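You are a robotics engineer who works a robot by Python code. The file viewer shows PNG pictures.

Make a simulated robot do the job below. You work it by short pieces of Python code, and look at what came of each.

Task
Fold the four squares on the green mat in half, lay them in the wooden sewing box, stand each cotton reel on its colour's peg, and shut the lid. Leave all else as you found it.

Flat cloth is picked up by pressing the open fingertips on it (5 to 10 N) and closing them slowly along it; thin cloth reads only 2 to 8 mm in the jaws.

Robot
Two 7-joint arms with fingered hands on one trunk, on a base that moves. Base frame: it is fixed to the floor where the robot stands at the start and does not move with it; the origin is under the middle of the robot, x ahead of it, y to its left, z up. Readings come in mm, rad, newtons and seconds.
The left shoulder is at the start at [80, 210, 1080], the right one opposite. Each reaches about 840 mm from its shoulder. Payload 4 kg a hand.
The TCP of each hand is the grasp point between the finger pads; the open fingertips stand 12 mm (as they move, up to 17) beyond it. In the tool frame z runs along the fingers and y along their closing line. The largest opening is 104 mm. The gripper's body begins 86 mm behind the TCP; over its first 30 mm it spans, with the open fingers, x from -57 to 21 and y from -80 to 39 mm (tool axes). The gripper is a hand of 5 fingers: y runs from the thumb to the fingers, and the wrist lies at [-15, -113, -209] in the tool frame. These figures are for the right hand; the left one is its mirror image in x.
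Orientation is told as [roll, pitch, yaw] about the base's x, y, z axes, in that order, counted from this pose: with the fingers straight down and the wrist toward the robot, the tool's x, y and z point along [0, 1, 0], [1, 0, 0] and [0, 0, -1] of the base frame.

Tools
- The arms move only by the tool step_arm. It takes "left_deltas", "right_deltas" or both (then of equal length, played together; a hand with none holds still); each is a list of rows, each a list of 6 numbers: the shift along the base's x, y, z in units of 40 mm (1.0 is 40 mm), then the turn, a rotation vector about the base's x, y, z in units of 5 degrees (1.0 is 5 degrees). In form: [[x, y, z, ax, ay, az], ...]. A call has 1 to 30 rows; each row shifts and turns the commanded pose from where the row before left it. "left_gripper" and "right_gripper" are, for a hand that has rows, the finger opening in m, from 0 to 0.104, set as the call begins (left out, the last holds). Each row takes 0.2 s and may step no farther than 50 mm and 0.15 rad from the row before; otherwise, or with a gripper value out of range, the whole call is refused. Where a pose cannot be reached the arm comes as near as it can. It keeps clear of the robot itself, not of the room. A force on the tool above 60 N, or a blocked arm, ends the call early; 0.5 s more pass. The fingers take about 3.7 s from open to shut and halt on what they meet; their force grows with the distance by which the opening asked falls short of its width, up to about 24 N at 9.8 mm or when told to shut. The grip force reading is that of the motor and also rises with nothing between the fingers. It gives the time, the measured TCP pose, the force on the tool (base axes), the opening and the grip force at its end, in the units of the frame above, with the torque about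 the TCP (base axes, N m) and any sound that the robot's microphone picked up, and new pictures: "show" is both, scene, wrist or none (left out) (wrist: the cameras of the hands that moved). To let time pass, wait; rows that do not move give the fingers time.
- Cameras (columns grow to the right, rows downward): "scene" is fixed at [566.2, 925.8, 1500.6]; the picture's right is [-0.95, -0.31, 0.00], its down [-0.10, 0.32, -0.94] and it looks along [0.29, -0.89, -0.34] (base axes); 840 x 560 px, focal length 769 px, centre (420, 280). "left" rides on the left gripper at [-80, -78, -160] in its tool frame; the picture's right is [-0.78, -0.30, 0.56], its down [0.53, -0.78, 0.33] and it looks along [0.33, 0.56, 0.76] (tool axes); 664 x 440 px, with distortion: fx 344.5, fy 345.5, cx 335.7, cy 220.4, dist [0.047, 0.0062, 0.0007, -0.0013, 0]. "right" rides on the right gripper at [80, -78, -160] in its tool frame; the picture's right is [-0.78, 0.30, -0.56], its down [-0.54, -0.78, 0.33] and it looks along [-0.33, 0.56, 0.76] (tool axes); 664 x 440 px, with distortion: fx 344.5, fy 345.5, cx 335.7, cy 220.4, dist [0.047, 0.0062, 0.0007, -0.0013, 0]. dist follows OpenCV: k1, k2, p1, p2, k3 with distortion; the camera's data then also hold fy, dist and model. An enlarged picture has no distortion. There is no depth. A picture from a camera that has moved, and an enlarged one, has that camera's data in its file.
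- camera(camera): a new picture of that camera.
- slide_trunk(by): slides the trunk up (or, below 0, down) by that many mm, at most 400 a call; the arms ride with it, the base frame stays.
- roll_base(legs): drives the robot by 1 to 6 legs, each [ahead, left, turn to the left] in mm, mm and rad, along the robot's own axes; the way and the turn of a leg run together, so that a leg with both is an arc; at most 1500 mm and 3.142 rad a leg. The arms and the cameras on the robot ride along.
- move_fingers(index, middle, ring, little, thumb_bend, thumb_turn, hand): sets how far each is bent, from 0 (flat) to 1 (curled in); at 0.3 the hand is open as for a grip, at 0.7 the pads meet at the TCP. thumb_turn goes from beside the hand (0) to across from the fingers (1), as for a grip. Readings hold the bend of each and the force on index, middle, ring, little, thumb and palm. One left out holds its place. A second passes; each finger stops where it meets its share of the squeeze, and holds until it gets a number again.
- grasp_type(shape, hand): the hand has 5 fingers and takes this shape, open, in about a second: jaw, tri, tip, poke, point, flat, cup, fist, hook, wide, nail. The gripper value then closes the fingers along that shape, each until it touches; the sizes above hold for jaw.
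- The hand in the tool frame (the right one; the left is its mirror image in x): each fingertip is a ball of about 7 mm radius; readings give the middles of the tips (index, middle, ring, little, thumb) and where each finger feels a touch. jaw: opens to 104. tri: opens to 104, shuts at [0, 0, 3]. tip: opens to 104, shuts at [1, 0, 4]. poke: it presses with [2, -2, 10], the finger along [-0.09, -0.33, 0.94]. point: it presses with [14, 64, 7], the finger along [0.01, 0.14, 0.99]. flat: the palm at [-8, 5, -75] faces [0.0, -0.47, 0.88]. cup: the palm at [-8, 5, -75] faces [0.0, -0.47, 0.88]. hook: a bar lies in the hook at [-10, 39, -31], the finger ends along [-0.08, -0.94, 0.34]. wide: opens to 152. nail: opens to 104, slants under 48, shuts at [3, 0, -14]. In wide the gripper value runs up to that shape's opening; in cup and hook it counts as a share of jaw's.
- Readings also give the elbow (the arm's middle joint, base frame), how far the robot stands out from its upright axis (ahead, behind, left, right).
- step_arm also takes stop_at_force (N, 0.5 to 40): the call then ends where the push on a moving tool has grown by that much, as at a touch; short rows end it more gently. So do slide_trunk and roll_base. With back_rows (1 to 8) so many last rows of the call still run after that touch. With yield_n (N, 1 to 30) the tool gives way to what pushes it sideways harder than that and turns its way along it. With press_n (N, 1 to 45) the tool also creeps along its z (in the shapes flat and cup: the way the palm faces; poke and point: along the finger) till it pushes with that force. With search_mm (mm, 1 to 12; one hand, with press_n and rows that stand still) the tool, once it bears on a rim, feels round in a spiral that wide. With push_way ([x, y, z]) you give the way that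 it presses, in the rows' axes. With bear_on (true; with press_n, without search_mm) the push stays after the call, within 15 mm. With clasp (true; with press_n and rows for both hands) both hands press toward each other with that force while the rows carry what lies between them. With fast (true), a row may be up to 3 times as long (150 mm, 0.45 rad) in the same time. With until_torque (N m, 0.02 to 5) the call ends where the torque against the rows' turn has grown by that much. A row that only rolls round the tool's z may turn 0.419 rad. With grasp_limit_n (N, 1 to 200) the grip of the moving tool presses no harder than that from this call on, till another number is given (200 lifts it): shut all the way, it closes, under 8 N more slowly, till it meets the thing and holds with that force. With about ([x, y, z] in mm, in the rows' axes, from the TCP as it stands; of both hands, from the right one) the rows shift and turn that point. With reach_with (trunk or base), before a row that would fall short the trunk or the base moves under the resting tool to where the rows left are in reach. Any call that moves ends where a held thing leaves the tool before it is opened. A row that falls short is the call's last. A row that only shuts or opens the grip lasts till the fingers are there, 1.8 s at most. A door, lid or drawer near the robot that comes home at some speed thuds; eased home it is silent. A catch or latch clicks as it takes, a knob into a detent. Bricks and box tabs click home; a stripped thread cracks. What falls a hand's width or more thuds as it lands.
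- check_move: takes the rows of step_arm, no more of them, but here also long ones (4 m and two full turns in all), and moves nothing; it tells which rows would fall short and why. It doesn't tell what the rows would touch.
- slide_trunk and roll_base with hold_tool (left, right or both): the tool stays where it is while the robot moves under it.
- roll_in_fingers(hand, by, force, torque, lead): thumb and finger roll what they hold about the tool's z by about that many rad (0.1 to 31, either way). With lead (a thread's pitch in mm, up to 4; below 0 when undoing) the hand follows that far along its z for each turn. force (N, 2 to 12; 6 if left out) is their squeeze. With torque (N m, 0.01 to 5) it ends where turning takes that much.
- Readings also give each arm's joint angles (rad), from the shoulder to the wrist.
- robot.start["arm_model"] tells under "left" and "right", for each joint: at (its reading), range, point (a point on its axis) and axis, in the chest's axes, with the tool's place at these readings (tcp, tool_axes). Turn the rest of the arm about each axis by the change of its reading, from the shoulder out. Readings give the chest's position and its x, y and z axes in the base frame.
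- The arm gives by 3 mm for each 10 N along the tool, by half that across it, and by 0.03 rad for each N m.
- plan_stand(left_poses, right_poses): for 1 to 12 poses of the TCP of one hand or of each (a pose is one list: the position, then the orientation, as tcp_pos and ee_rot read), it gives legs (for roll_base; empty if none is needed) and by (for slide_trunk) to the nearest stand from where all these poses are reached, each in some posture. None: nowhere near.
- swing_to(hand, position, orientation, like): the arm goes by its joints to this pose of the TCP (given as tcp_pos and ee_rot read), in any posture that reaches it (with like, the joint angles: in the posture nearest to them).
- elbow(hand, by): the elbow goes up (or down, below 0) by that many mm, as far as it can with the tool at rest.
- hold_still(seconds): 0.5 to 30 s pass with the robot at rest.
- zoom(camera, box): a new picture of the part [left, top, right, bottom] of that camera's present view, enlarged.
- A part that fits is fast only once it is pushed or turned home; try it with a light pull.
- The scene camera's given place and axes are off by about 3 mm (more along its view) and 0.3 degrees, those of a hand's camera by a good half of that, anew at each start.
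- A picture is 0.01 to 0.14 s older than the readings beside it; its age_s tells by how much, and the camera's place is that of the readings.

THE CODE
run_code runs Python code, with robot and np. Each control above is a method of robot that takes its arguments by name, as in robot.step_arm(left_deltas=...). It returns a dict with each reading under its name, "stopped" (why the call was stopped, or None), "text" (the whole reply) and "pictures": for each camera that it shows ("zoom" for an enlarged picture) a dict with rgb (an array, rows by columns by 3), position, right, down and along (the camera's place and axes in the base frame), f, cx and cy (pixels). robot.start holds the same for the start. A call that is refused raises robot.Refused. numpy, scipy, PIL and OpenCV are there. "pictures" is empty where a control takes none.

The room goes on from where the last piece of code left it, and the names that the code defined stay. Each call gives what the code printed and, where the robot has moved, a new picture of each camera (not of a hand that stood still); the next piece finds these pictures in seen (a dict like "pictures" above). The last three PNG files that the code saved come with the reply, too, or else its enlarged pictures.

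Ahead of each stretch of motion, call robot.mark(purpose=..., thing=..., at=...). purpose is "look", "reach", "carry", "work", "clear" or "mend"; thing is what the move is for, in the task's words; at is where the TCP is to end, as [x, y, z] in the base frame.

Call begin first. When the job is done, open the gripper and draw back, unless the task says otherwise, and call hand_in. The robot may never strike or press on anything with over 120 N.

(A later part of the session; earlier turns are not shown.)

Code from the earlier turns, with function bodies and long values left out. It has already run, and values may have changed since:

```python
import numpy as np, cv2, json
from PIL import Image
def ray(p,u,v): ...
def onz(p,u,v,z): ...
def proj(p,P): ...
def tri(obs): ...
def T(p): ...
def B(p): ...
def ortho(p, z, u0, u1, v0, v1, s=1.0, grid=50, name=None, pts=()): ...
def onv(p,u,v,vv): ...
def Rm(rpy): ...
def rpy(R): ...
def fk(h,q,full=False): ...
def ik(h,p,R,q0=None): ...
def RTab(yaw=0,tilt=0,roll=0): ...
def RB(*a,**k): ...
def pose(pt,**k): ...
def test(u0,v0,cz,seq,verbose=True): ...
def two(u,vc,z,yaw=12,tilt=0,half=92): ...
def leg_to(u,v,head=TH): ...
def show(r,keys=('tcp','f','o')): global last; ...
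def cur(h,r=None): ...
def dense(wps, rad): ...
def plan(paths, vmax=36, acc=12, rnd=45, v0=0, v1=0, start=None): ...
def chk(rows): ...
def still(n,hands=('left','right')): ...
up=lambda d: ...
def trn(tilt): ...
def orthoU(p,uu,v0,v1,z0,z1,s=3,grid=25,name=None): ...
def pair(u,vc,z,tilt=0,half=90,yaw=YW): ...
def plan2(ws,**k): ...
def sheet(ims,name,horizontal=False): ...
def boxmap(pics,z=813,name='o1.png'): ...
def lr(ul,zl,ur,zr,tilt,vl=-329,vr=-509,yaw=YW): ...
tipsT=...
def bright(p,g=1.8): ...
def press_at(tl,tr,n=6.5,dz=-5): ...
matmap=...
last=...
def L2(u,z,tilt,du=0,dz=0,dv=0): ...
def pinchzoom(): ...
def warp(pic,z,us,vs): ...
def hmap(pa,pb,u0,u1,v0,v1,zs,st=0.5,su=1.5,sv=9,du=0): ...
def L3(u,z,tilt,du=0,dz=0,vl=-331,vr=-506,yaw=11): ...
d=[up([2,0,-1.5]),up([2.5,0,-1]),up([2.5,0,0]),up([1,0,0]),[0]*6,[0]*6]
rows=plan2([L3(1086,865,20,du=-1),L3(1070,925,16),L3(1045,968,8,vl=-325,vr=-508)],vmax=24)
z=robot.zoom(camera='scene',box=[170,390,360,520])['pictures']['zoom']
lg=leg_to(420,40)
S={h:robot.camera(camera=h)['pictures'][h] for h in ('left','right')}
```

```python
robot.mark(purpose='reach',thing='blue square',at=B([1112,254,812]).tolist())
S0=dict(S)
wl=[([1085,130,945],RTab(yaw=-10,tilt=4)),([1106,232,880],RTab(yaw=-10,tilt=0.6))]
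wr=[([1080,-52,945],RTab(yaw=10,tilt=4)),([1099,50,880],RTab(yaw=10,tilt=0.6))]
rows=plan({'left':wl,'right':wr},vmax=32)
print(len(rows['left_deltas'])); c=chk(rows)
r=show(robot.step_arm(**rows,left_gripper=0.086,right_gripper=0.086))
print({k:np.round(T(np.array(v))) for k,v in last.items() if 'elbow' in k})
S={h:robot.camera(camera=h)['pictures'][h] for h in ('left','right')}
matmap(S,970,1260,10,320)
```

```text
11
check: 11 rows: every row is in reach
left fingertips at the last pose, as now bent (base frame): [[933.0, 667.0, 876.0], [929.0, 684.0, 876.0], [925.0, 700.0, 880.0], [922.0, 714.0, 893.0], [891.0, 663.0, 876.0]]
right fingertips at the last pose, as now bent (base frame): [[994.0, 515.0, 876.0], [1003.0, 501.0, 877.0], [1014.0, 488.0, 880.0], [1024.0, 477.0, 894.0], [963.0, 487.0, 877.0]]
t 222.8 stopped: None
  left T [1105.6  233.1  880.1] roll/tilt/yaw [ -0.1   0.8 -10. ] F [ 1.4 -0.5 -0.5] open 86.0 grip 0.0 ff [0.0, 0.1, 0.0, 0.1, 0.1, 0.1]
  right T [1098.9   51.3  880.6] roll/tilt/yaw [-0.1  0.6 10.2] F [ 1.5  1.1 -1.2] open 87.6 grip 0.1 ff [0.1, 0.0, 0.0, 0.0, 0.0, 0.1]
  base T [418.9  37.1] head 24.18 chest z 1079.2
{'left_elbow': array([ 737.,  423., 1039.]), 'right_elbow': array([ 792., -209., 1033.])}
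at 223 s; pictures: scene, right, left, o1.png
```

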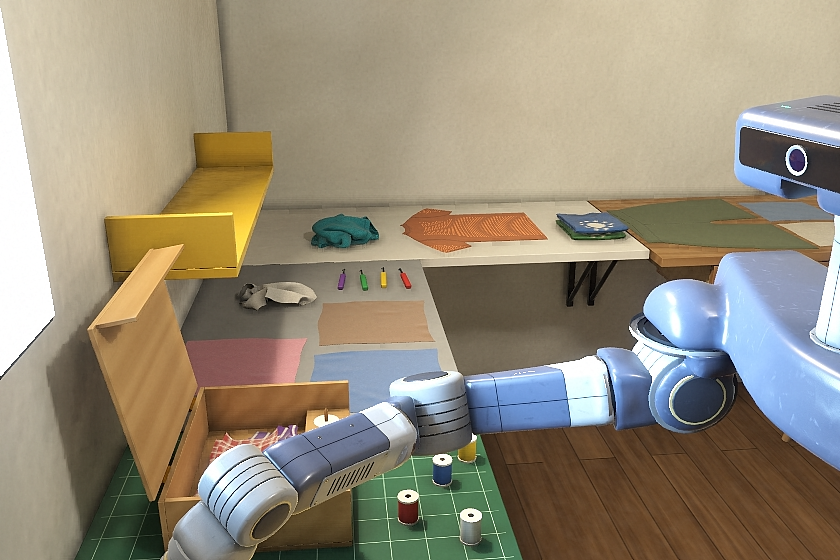

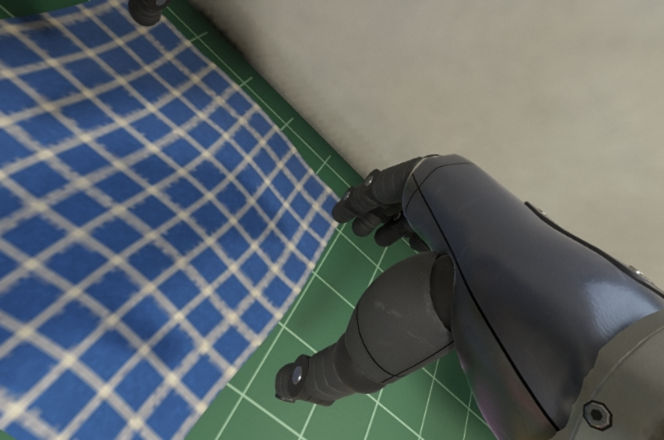

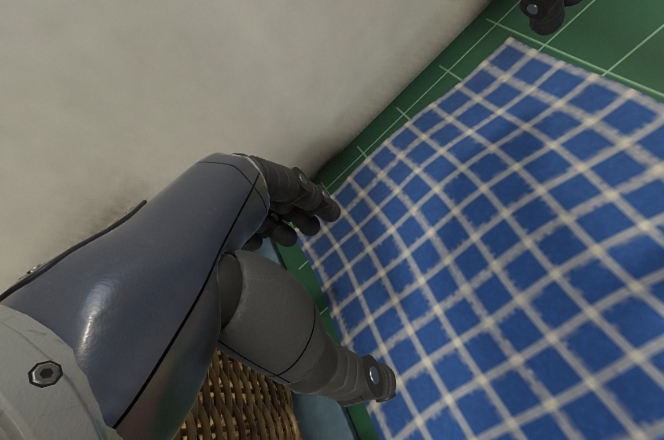

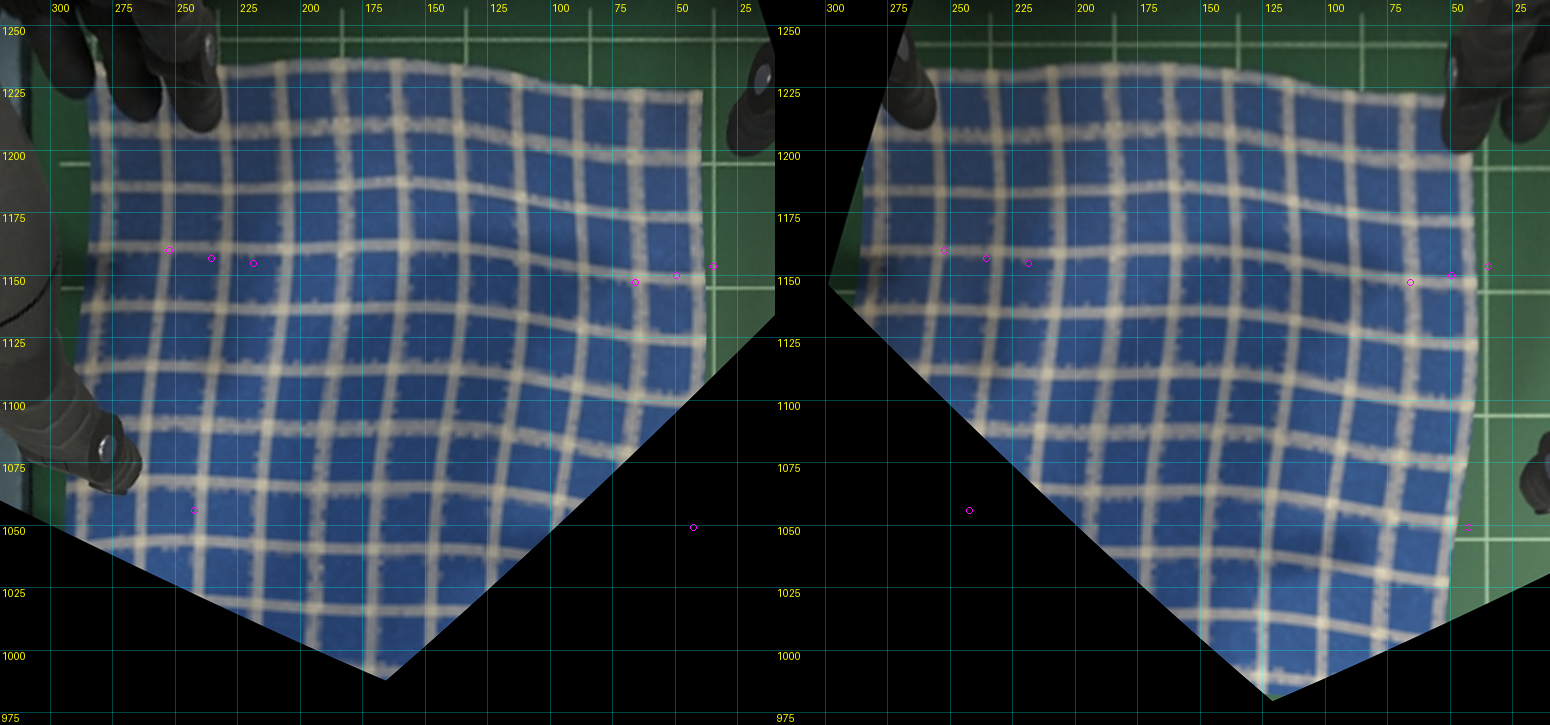

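```python
def campose(h,p,R):
    pic=S[h]; p0,R0=cur(h); q=dict(pic)
    M=R@R0.T
    q['position']=B(p+M@(T(np.array(pic['position']))-p0))
    for k in ('right','down','along'): q[k]=B(M@T(np.array(pic[k])))
    return q
c1=campose('left',np.array([854.1,251.1,812.3]),RTab(yaw=-8.7,tilt=0.9))
c2=campose('left',np.array([850.1,251.7,898.9]),RTab(yaw=-8.6,tilt=0.8))
c3=campose('left',np.array([850.2,251.5,975.5]),RTab(yaw=-9.9,tilt=0.7))
X,e=tri([(c1,57,10),(c2,149,68),(c3,199,113)]); print(T(X),e)
X=T(X)
for c,px in ((c1,(15,270)),(c2,(160,200)),(c2,(165,150))): print(np.round(T(onz(c,*px,X[2]))))
print(np.round(T(onz(c1,185,160,800))),np.round(T(onz(S['left'],300,430,800))))
```

```text
[1229.94  334.82  928.55] [1.2, 1.8, 0.6]
[888. 324. 929.]
[1004.  349.  929.]
[1057.  333.  929.]
[1107.  355.  800.] [1083.  353.  800.]
at 223 s; pictures: none, as the robot has not moved
```

```python
for h in ('left','right'): print(np.round(tipsT(h),1))
tl=[1113,249,818]; tr=[1103.5,74,818]
RLy=RTab(yaw=-10,tilt=0.4); RRy=RTab(yaw=10.5,tilt=0.4)
rows=plan({'left':[([1112,247,838],RLy),(tl,RLy)],'right':[([1103,71,838],RRy),(tr,RRy)]},vmax=18)
print(len(rows['left_deltas'])); c=chk(rows)
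r=show(robot.step_arm(**rows))
r=press_at(tl,tr,6.5)
for h in ('left','right'): print(np.round(tipsT(h),1))
S={h:robot.camera(camera=h)['pictures'][h] for h in ('left','right')}
matmap(S,970,1260,10,320)
```

```text
[[1154.8  218.6  877.1]
 [1156.6  235.6  876.9]
 [1159.7  252.4  879.5]
 [1163.5  266.8  897. ]
 [1055.7  242.3  876.4]]
[[1147.    65.9  876.9]
 [1150.    49.3  877.9]
 [1153.5   34.4  881. ]
 [1155.9   17.3  897.5]
 [1049.1   42.7  877.4]]
5
check: 5 rows: every row is in reach
left fingertips at the last pose, as now bent (base frame): [[962.0, 692.0, 814.0], [958.0, 709.0, 814.0], [953.0, 725.0, 817.0], [951.0, 740.0, 834.0], [863.0, 673.0, 814.0]]
right fingertips at the last pose, as now bent (base frame): [[1013.0, 555.0, 814.0], [1023.0, 541.0, 814.0], [1032.0, 528.0, 818.0], [1042.0, 515.0, 834.0], [933.0, 493.0, 814.0]]
t 224.2 stopped: None
  left T [1113.4  249.3  817.8] roll/tilt/yaw [ -0.2   0.3 -10. ] F [-0.2  0.8 -0.4] open 86.0 grip 0.1 ff [0.1, 0.0, 0.0, 0.0, 0.0, 0.0]
  right T [1103.7   73.6  817.4] roll/tilt/yaw [-0.1  0.4 10.2] F [ 1.   0.3 -0.2] open 87.6 grip 0.1 ff [0.0, 0.0, 0.0, 0.0, 0.1, 0.0]
  base T [418.9  37.1] head 24.18 chest z 1079.1
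t 225.7 stopped: None
  left T [1112.7  248.5  811.4] roll/tilt/yaw [ -0.1   0.7 -10. ] F [-0.1  0.7  6.7] open 85.4 grip 0.1 ff [0.0, 0.0, 0.0, 0.0, 0.1, 0.0]
  right T [1103.7   73.7  811.4] roll/tilt/yaw [-0.2  0.6 10.1] F [ 1.  -0.5  6.7] open 87.1 grip 0.0 ff [0.1, 0.0, 0.0, 0.0, 0.3, 0.0]
  base T [418.9  37.1] head 24.18 chest z 1079.1
[[1161.9  234.1  808.3]
 [1163.2  251.1  808.5]
 [1166.9  267.8  810.7]
 [1170.7  282.2  828.2]
 [1062.4  258.5  807.9]]
[[1151.9   88.2  807.7]
 [1154.8   71.6  808.6]
 [1158.3   56.7  811.8]
 [1160.7   39.6  828.3]
 [1053.9   65.2  808.3]]
at 226 s; pictures: scene, right, left, o1.png
```

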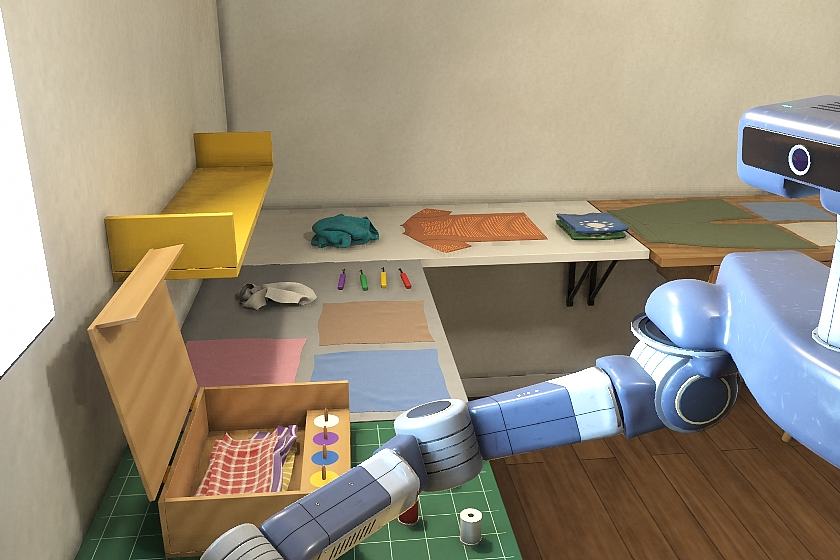

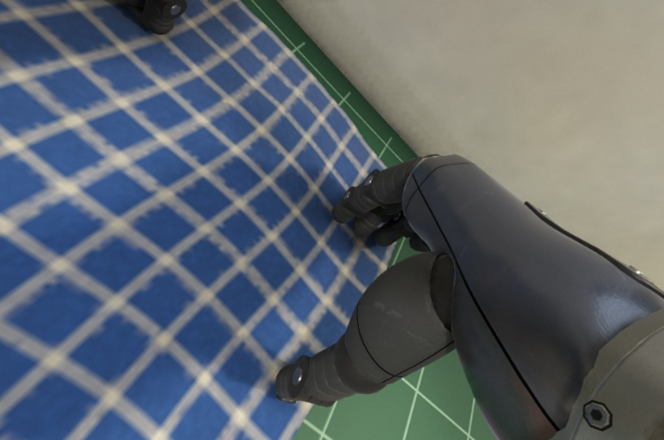

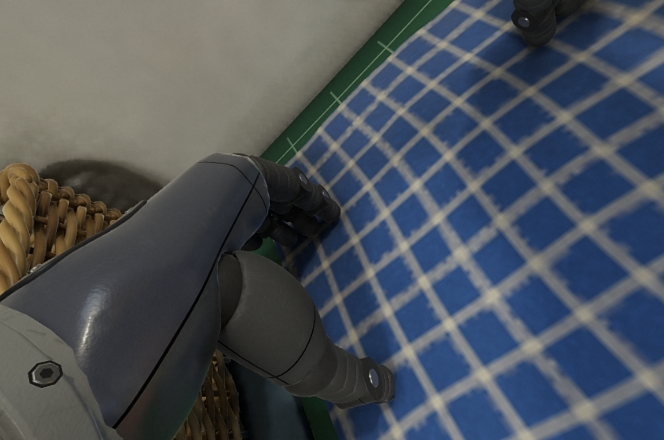

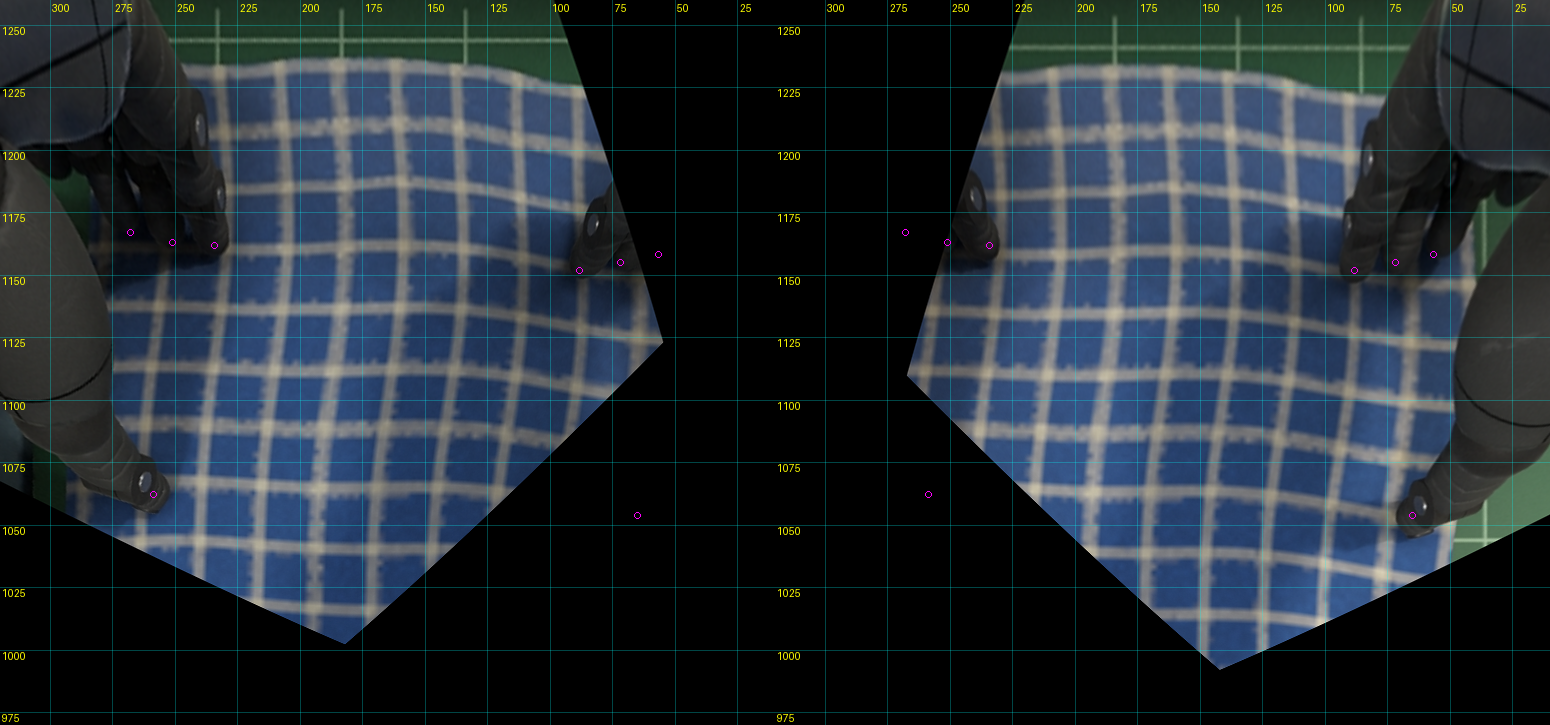

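```python
r=show(robot.step_arm(**still(14),press_n=5.5,left_gripper=0,right_gripper=0,grasp_limit_n=18,show='wrist'))
for h in ('left','right'):
    t=tipsT(h); print(h, np.round(t,1), np.linalg.norm(t[0]-t[4]), np.linalg.norm(t[1]-t[4]))
S={h:robot.camera(camera=h)['pictures'][h] for h in ('left','right')}
matmap(S,970,1260,10,320)
pinchzoom()
```

```text
t 232.6 stopped: None
  left T [1112.9  249.8  812.6] roll/tilt/yaw [ -0.2   0.8 -10. ] F [0.7 0.3 5.6] open 8.4 grip 18.0 ff [0.0, 0.0, 0.0, 0.1, 0.0, 0.0]
  right T [1102.8   75.9  811.6] roll/tilt/yaw [-0.1  0.5 10.5] F [0.7 3.1 5.8] open 2.5 grip 18.7 ff [0.1, 0.3, 0.1, 0.0, 0.1, 0.0]
  base T [416.3  37.9] head 24.24 chest z 1079.1
left [[1122.5  241.2  808. ]
 [1130.1  258.2  810.1]
 [1127.5  274.1  812.7]
 [1131.   290.2  824.8]
 [1111.3  248.9  812. ]] 14.15238495802024 21.066086489901213
right [[1109.1   82.2  809.8]
 [1108.5   64.4  808.4]
 [1108.8   49.1  811.4]
 [1112.8   33.8  824.8]
 [1096.    75.4  809.2]] 14.746525014389135 16.694310408040362
at 233 s; pictures: scene, right, left, o1.png, z.png
```

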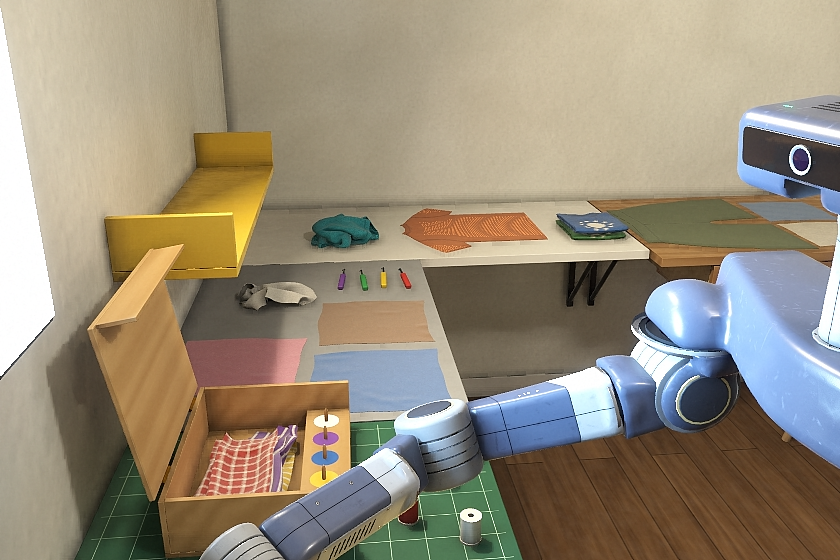

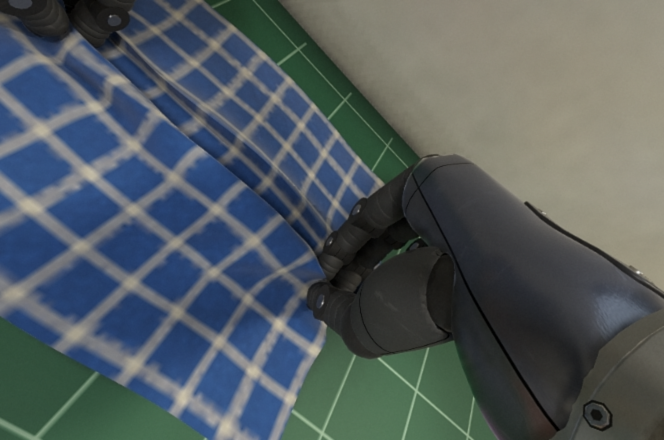

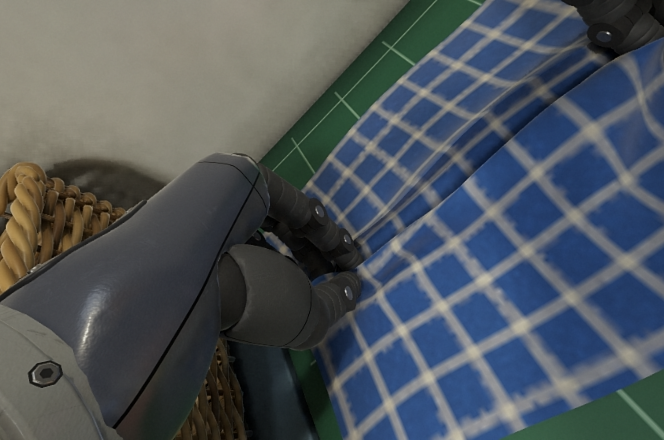

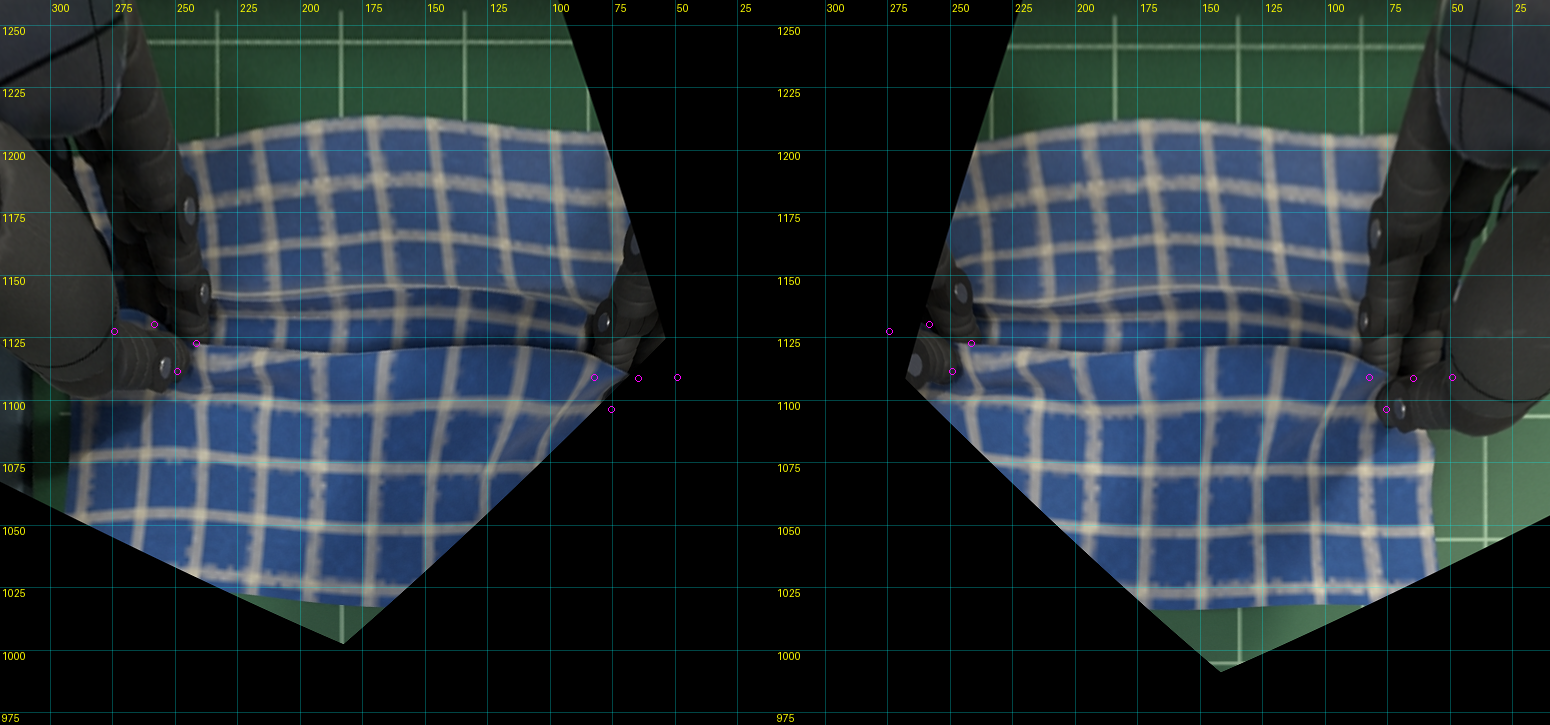

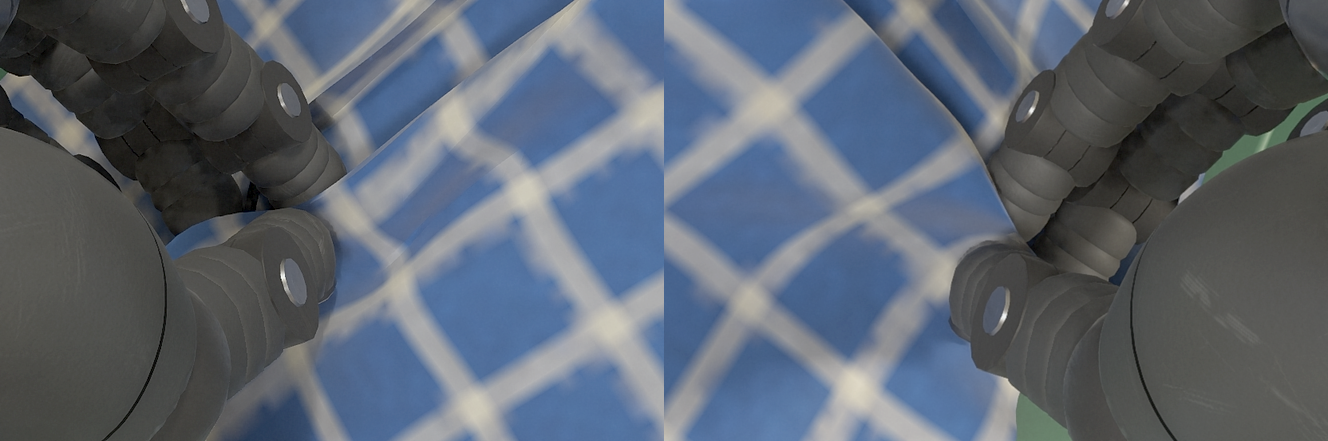

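```python
pl,Rl=cur('left'); pr,Rr=cur('right')
robot.mark(purpose='work',thing='blue square',at=B([1085,222,985]).tolist())
rows=plan2([((pl+[0,0,28],Rl),(pr+[0,-1,29],Rr)),(([1108,246,925],Rl),([1103,71,925],Rr)),pair(1085,134,990,4,87.7,10.5)],vmax=22)
print(len(rows['left_deltas'])); c=chk(rows)
r=show(robot.step_arm(**rows))
for h in ('left','right'):
    t=tipsT(h); print(h, np.linalg.norm(t[0]-t[4]), np.linalg.norm(t[1]-t[4]))
pinchzoom()
```

```text
10
check: 10 rows: every row is in reach
left fingertips at the last pose, as now bent (base frame): [[909.0, 643.0, 981.0], [909.0, 662.0, 984.0], [899.0, 676.0, 986.0], [896.0, 692.0, 998.0], [896.0, 645.0, 985.0]]
right fingertips at the last pose, as now bent (base frame): [[974.0, 495.0, 984.0], [979.0, 481.0, 982.0], [988.0, 465.0, 986.0], [997.0, 453.0, 999.0], [964.0, 484.0, 983.0]]
t 235.9 stopped: None
  left T [1084.5  221.2  985.2] roll/tilt/yaw [ -0.1   3.5 -10.4] F [ 0.6  0.2 -1.3] open 3.1 grip 17.9 ff [0.1, 0.0, 0.0, 0.0, 0.0, 0.0]
  right T [1085.2   44.3  986.2] roll/tilt/yaw [-0.1  3.6 10.3] F [-1.4  3.9  0. ] open 0.8 grip 18.6 ff [0.0, 0.0, 0.0, 0.0, 0.0, 0.0]
  base T [416.3  37.9] head 24.24 chest z 1080.4
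left 14.190489773083995 16.37375949499691
right 15.229248175796329 14.922801345591855
at 236 s; pictures: scene, right, left, z.png
```

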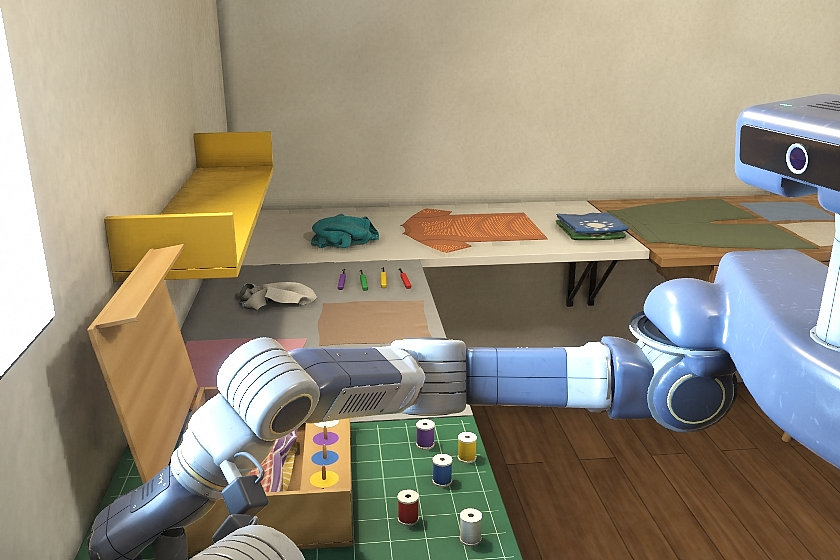

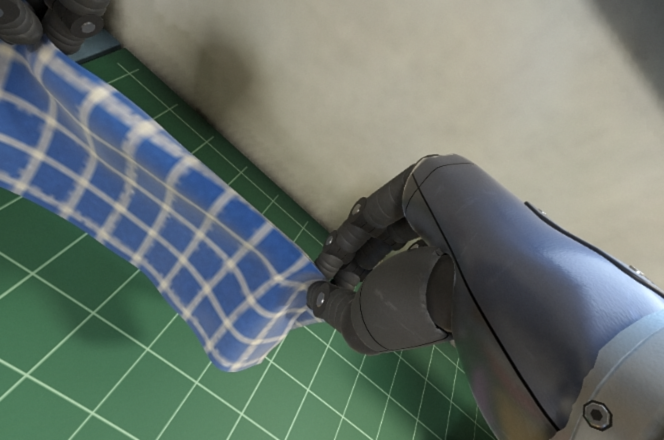

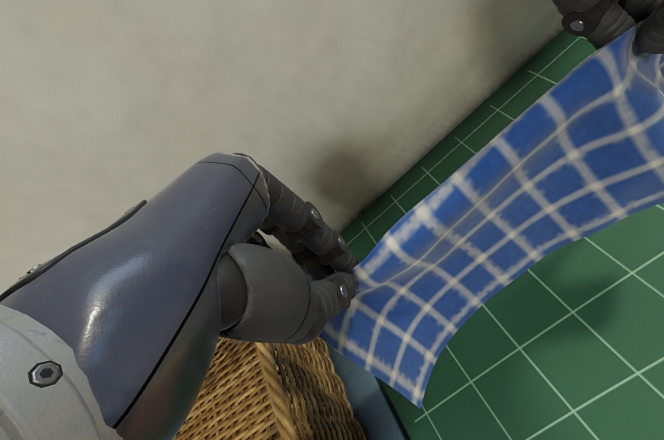

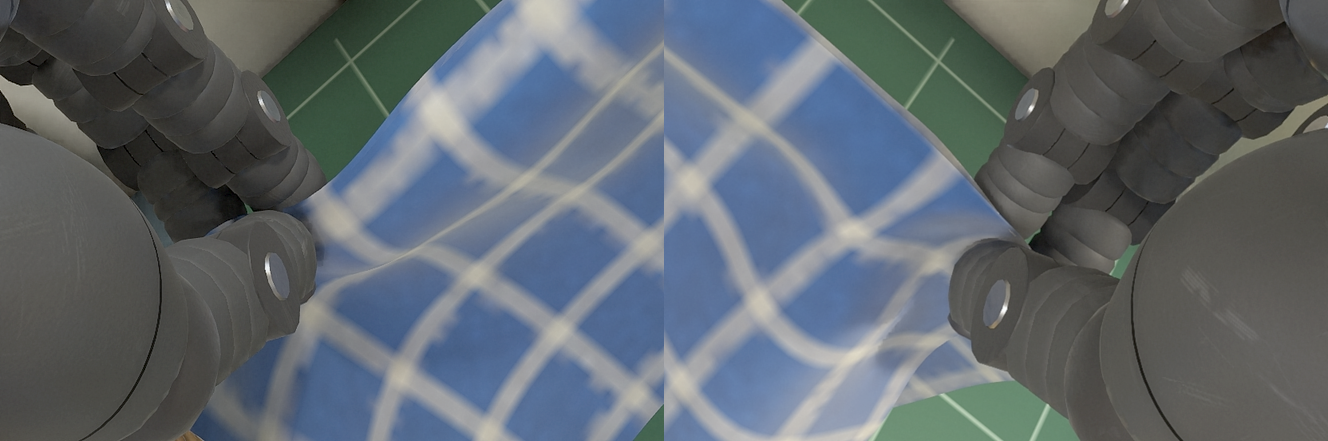

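```python
robot.mark(purpose='carry',thing='blue square',at=B([985,-334,1062]).tolist())
rows=plan2([pair(1045,40,1048,5,87.7,10.5),pair(990,-111,1064,6,87.7,10.5)],vmax=32)
print(len(rows['left_deltas'])); c=chk(rows)
r=show(robot.step_arm(**rows))
if r['stopped'] is None:
    lg=leg_to(417,-268); print(lg)
    r=show(robot.roll_base(legs=[lg]))
z=robot.zoom(camera='scene',box=[180,290,400,520])['pictures']['zoom']
```

```text
11
check: 11 rows: every row is in reach
left fingertips at the last pose, as now bent (base frame): [[924.0, 385.0, 1059.0], [922.0, 400.0, 1063.0], [912.0, 414.0, 1064.0], [909.0, 429.0, 1077.0], [911.0, 388.0, 1063.0]]
right fingertips at the last pose, as now bent (base frame): [[988.0, 235.0, 1061.0], [993.0, 220.0, 1059.0], [1000.0, 204.0, 1063.0], [1009.0, 192.0, 1076.0], [978.0, 224.0, 1060.0]]
t 239.7 stopped: None
  left T [ 990.4  -24.1 1063.7] roll/tilt/yaw [  0.2   5.6 -10.7] F [0.3 0.7 0.5] open 3.1 grip 18.0 ff [0.0, 0.0, 0.0, 0.0, 0.0, 0.1]
  right T [ 990.6 -198.7 1063.5] roll/tilt/yaw [ 0.3  6.2 10.6] F [-0.8  2.6 -0.3] open 0.8 grip 18.4 ff [0.1, 0.1, 0.0, 0.0, 0.1, 0.0]
  base T [416.2  37.8] head 24.24 chest z 1079.3
[0.9534505249373126, -305.76626214780964, 0.001115008234622128]
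t 242.5 stopped: None
  left T [ 990.1 -330.7 1064.1] roll/tilt/yaw [  0.3   6.1 -10.9] F [ 0.9 -0.2 -0.4] open 3.1 grip 18.3 ff [0.1, 0.0, 0.1, 0.0, 0.0, 0.0]
  right T [ 989.1 -506.1 1063.4] roll/tilt/yaw [ 0.3  6.2 10.3] F [ 1.4  1.4 -0.9] open 0.8 grip 18.5 ff [0.0, 0.0, 0.0, 0.0, 0.0, 0.0]
  base T [ 415.9 -270. ] head 23.95 chest z 1079.3
at 242 s; pictures: scene, right, left, 358_zoom.png
```

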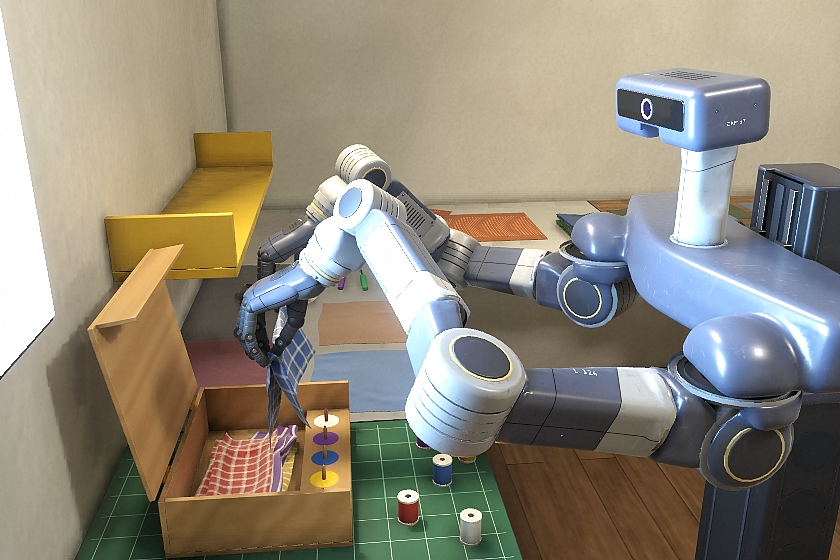

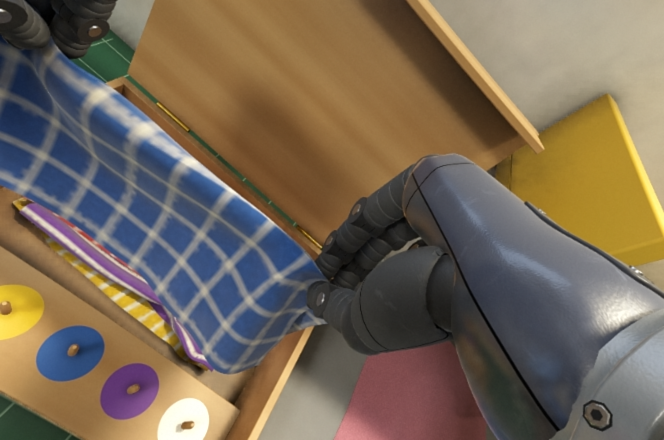

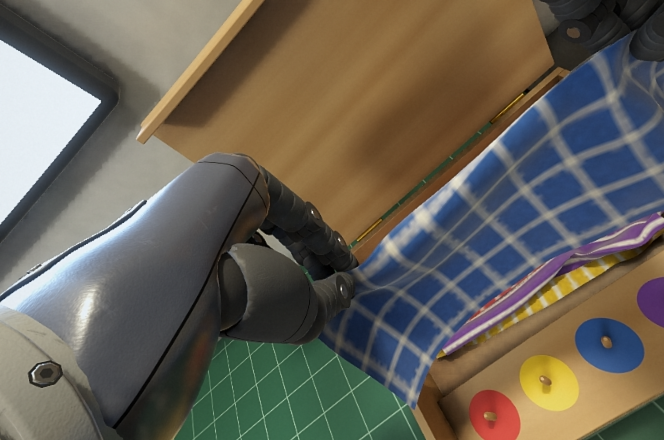

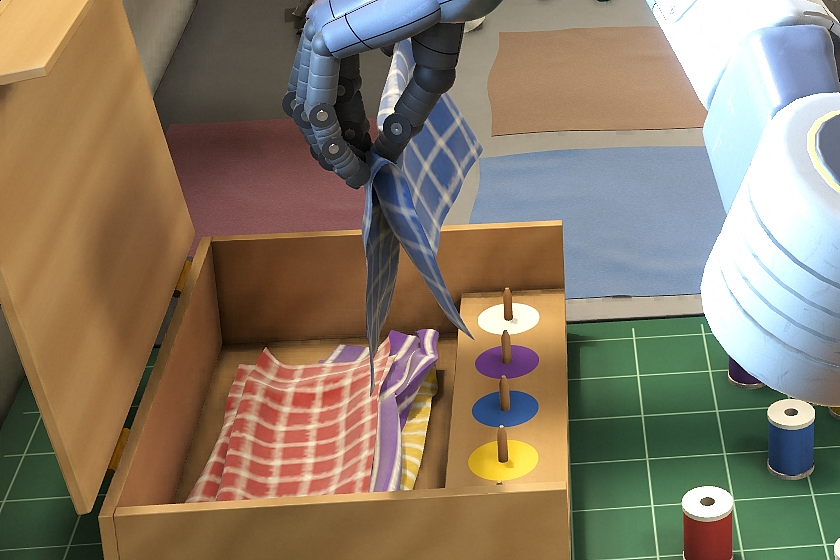

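```python
for n,px,vv in (('back-left',(372,393),-295),('front-left',(472,337),-295),('front-right',(482,151),-535),('pinch L',(380,160),-330)):
    print(n,np.round(onv(z,*px,vv)),np.round(onv(z,*px,vv-12)))
S={h:robot.camera(camera=h)['pictures'][h] for h in ('left','right')}
X,e=tri([(z,472,337),(S['left'],416,408)]); print('front-left',np.round(T(X)),e)
X,e=tri([(z,482,151),(S['right'],225,373)]); print('front-right',np.round(T(X)),e)
for n,px,vv in (('red hem mid',(378,440),-400),('purple crest',(395,440),-400),('rail edge',(452,440),-380)):
    print(n,np.round(T(onz(z,*px,830))),np.round(T(onz(z,*px,845))))
```

```text
back-left [1000. -295.  940.] [1002. -307.  933.]
front-left [ 945. -295.  972.] [ 945. -307.  965.]
front-right [ 944. -535.  972.] [ 944. -547.  966.]
pinch L [ 991. -330. 1064.] [ 992. -342. 1058.]
front-left [ 945. -298.  970.] [0.2, 0.2]
front-right [ 943. -501.  987.] [0.9, 0.9]
red hem mid [1013. -418.  830.] [1010. -395.  845.]
purple crest [1002. -416.  830.] [1000. -393.  845.]
rail edge [ 967. -413.  830.] [ 965. -390.  845.]
at 242 s; pictures: none, as the robot has not moved
```

```python
robot.mark(purpose='carry',thing='blue square',at=B([1082,-331,857]).tolist())
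def L4(u,z,tilt,du=0,dz=0): return L3(u,z,tilt,du,dz,vl=-332,vr=-507,yaw=10.5)
rows=plan2([L4(983,1000,8),L4(986,962,9),L4(1016,922,12)],vmax=18)
print(len(rows['left_deltas'])); c=chk(rows)
r=show(robot.step_arm(**rows))
z=robot.zoom(camera='scene',box=[180,360,380,530])['pictures']['zoom']
```

```text
10
check: 10 rows: every row is in reach
left fingertips at the last pose, as now bent (base frame): [[1075.0, 115.0, 919.0], [1072.0, 130.0, 923.0], [1061.0, 144.0, 923.0], [1057.0, 159.0, 935.0], [1061.0, 118.0, 921.0]]
right fingertips at the last pose, as now bent (base frame): [[1138.0, -34.0, 921.0], [1143.0, -49.0, 918.0], [1150.0, -66.0, 922.0], [1158.0, -79.0, 935.0], [1129.0, -46.0, 918.0]]
t 245.6 stopped: None
  left T [1015.6 -332.1  921.6] roll/tilt/yaw [  0.1  12.  -10.6] F [ 0.  -0.2 -0.4] open 3.1 grip 18.1 ff [0.1, 0.1, 0.0, 0.0, 0.0, 0.0]
  right T [1016.  -506.6  921.6] roll/tilt/yaw [-0.1 11.8 10.5] F [ 0.5  1.6 -1.6] open 0.8 grip 18.1 ff [0.0, 0.1, 0.1, 0.0, 0.0, 0.0]
  base T [ 416. -270.] head 23.95 chest z 1079.6
at 246 s; pictures: scene, right, left, 364_zoom.png
```

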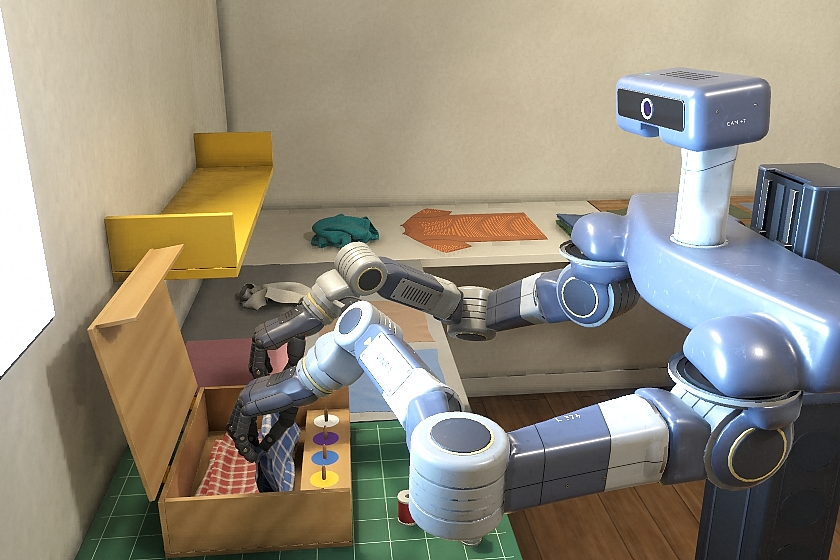

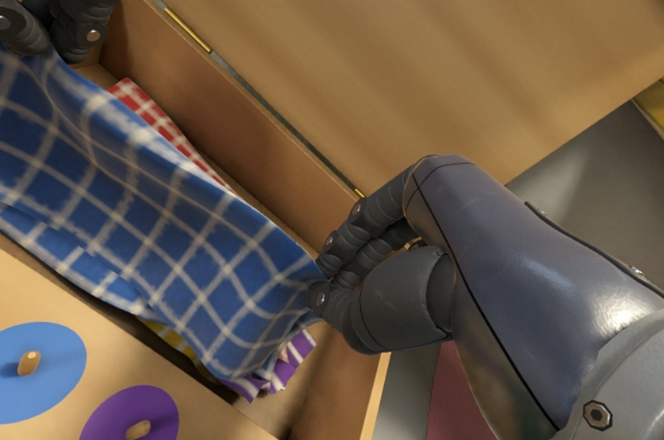

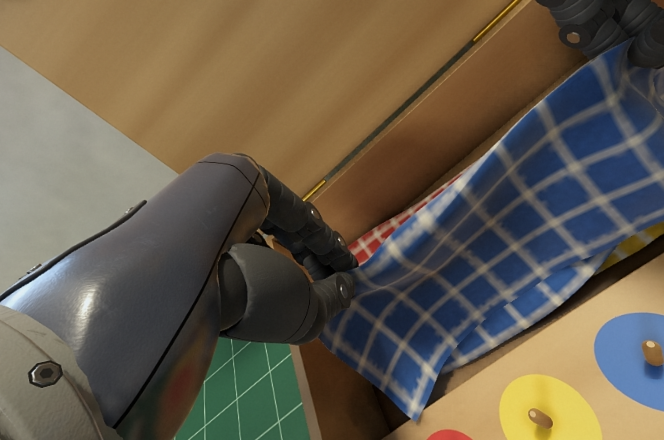

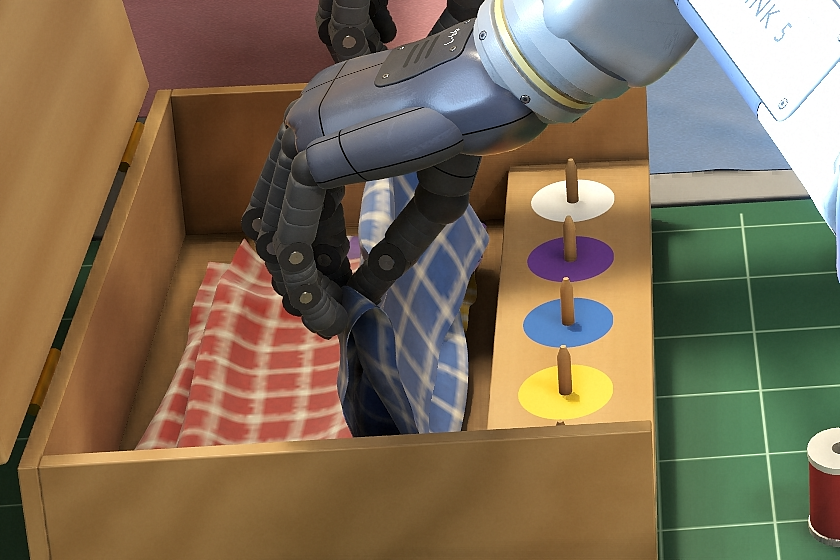

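```python
rows=plan2([L4(1054,890,17),L4(1080,858,20,du=-1)],vmax=15)
print(len(rows['left_deltas'])); c=chk(rows)
r=show(robot.step_arm(**rows))
for h in ('left','right'): print(np.round(tipsT(h)))
S={h:robot.camera(camera=h)['pictures'][h] for h in ('left','right')}
boxmap([S['left'],S['right']],832)
z=robot.zoom(camera='scene',box=[160,370,360,530])['pictures']['zoom']
Image.fromarray(z['rgb']).save('z.png')
```

```text
7
check: 7 rows: every row is in reach
left fingertips at the last pose, as now bent (base frame): [[1134.0, 142.0, 857.0], [1131.0, 156.0, 861.0], [1120.0, 170.0, 860.0], [1114.0, 185.0, 872.0], [1120.0, 144.0, 857.0]]
right fingertips at the last pose, as now bent (base frame): [[1196.0, -9.0, 858.0], [1201.0, -23.0, 854.0], [1208.0, -41.0, 858.0], [1214.0, -55.0, 871.0], [1186.0, -20.0, 854.0]]
t 247.7 stopped: None
  left T [1079.8 -331.9  858.3] roll/tilt/yaw [ -0.2  20.1 -10.4] F [-0.7 -0.7  0.4] open 3.1 grip 18.7 ff [0.1, 0.0, 0.0, 0.0, 0.0, 0.1]
  right T [1079.  -506.4  858.3] roll/tilt/yaw [-0.1 20.4 10.6] F [ 0.7  0.2 -0.2] open 0.8 grip 18.3 ff [0.0, 0.0, 0.0, 0.0, 0.0, 0.0]
  base T [ 416. -270.] head 23.95 chest z 1079.8
[[1091. -338.  857.]
 [1094. -323.  861.]
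 [1090. -306.  860.]
 [1090. -290.  873.]
 [1080. -330.  858.]]
[[1087. -501.  858.]
 [1085. -515.  855.]
 [1085. -534.  859.]
 [1085. -549.  871.]
 [1073. -505.  853.]]
at 248 s; pictures: scene, right, left, o1.png, z.png
```

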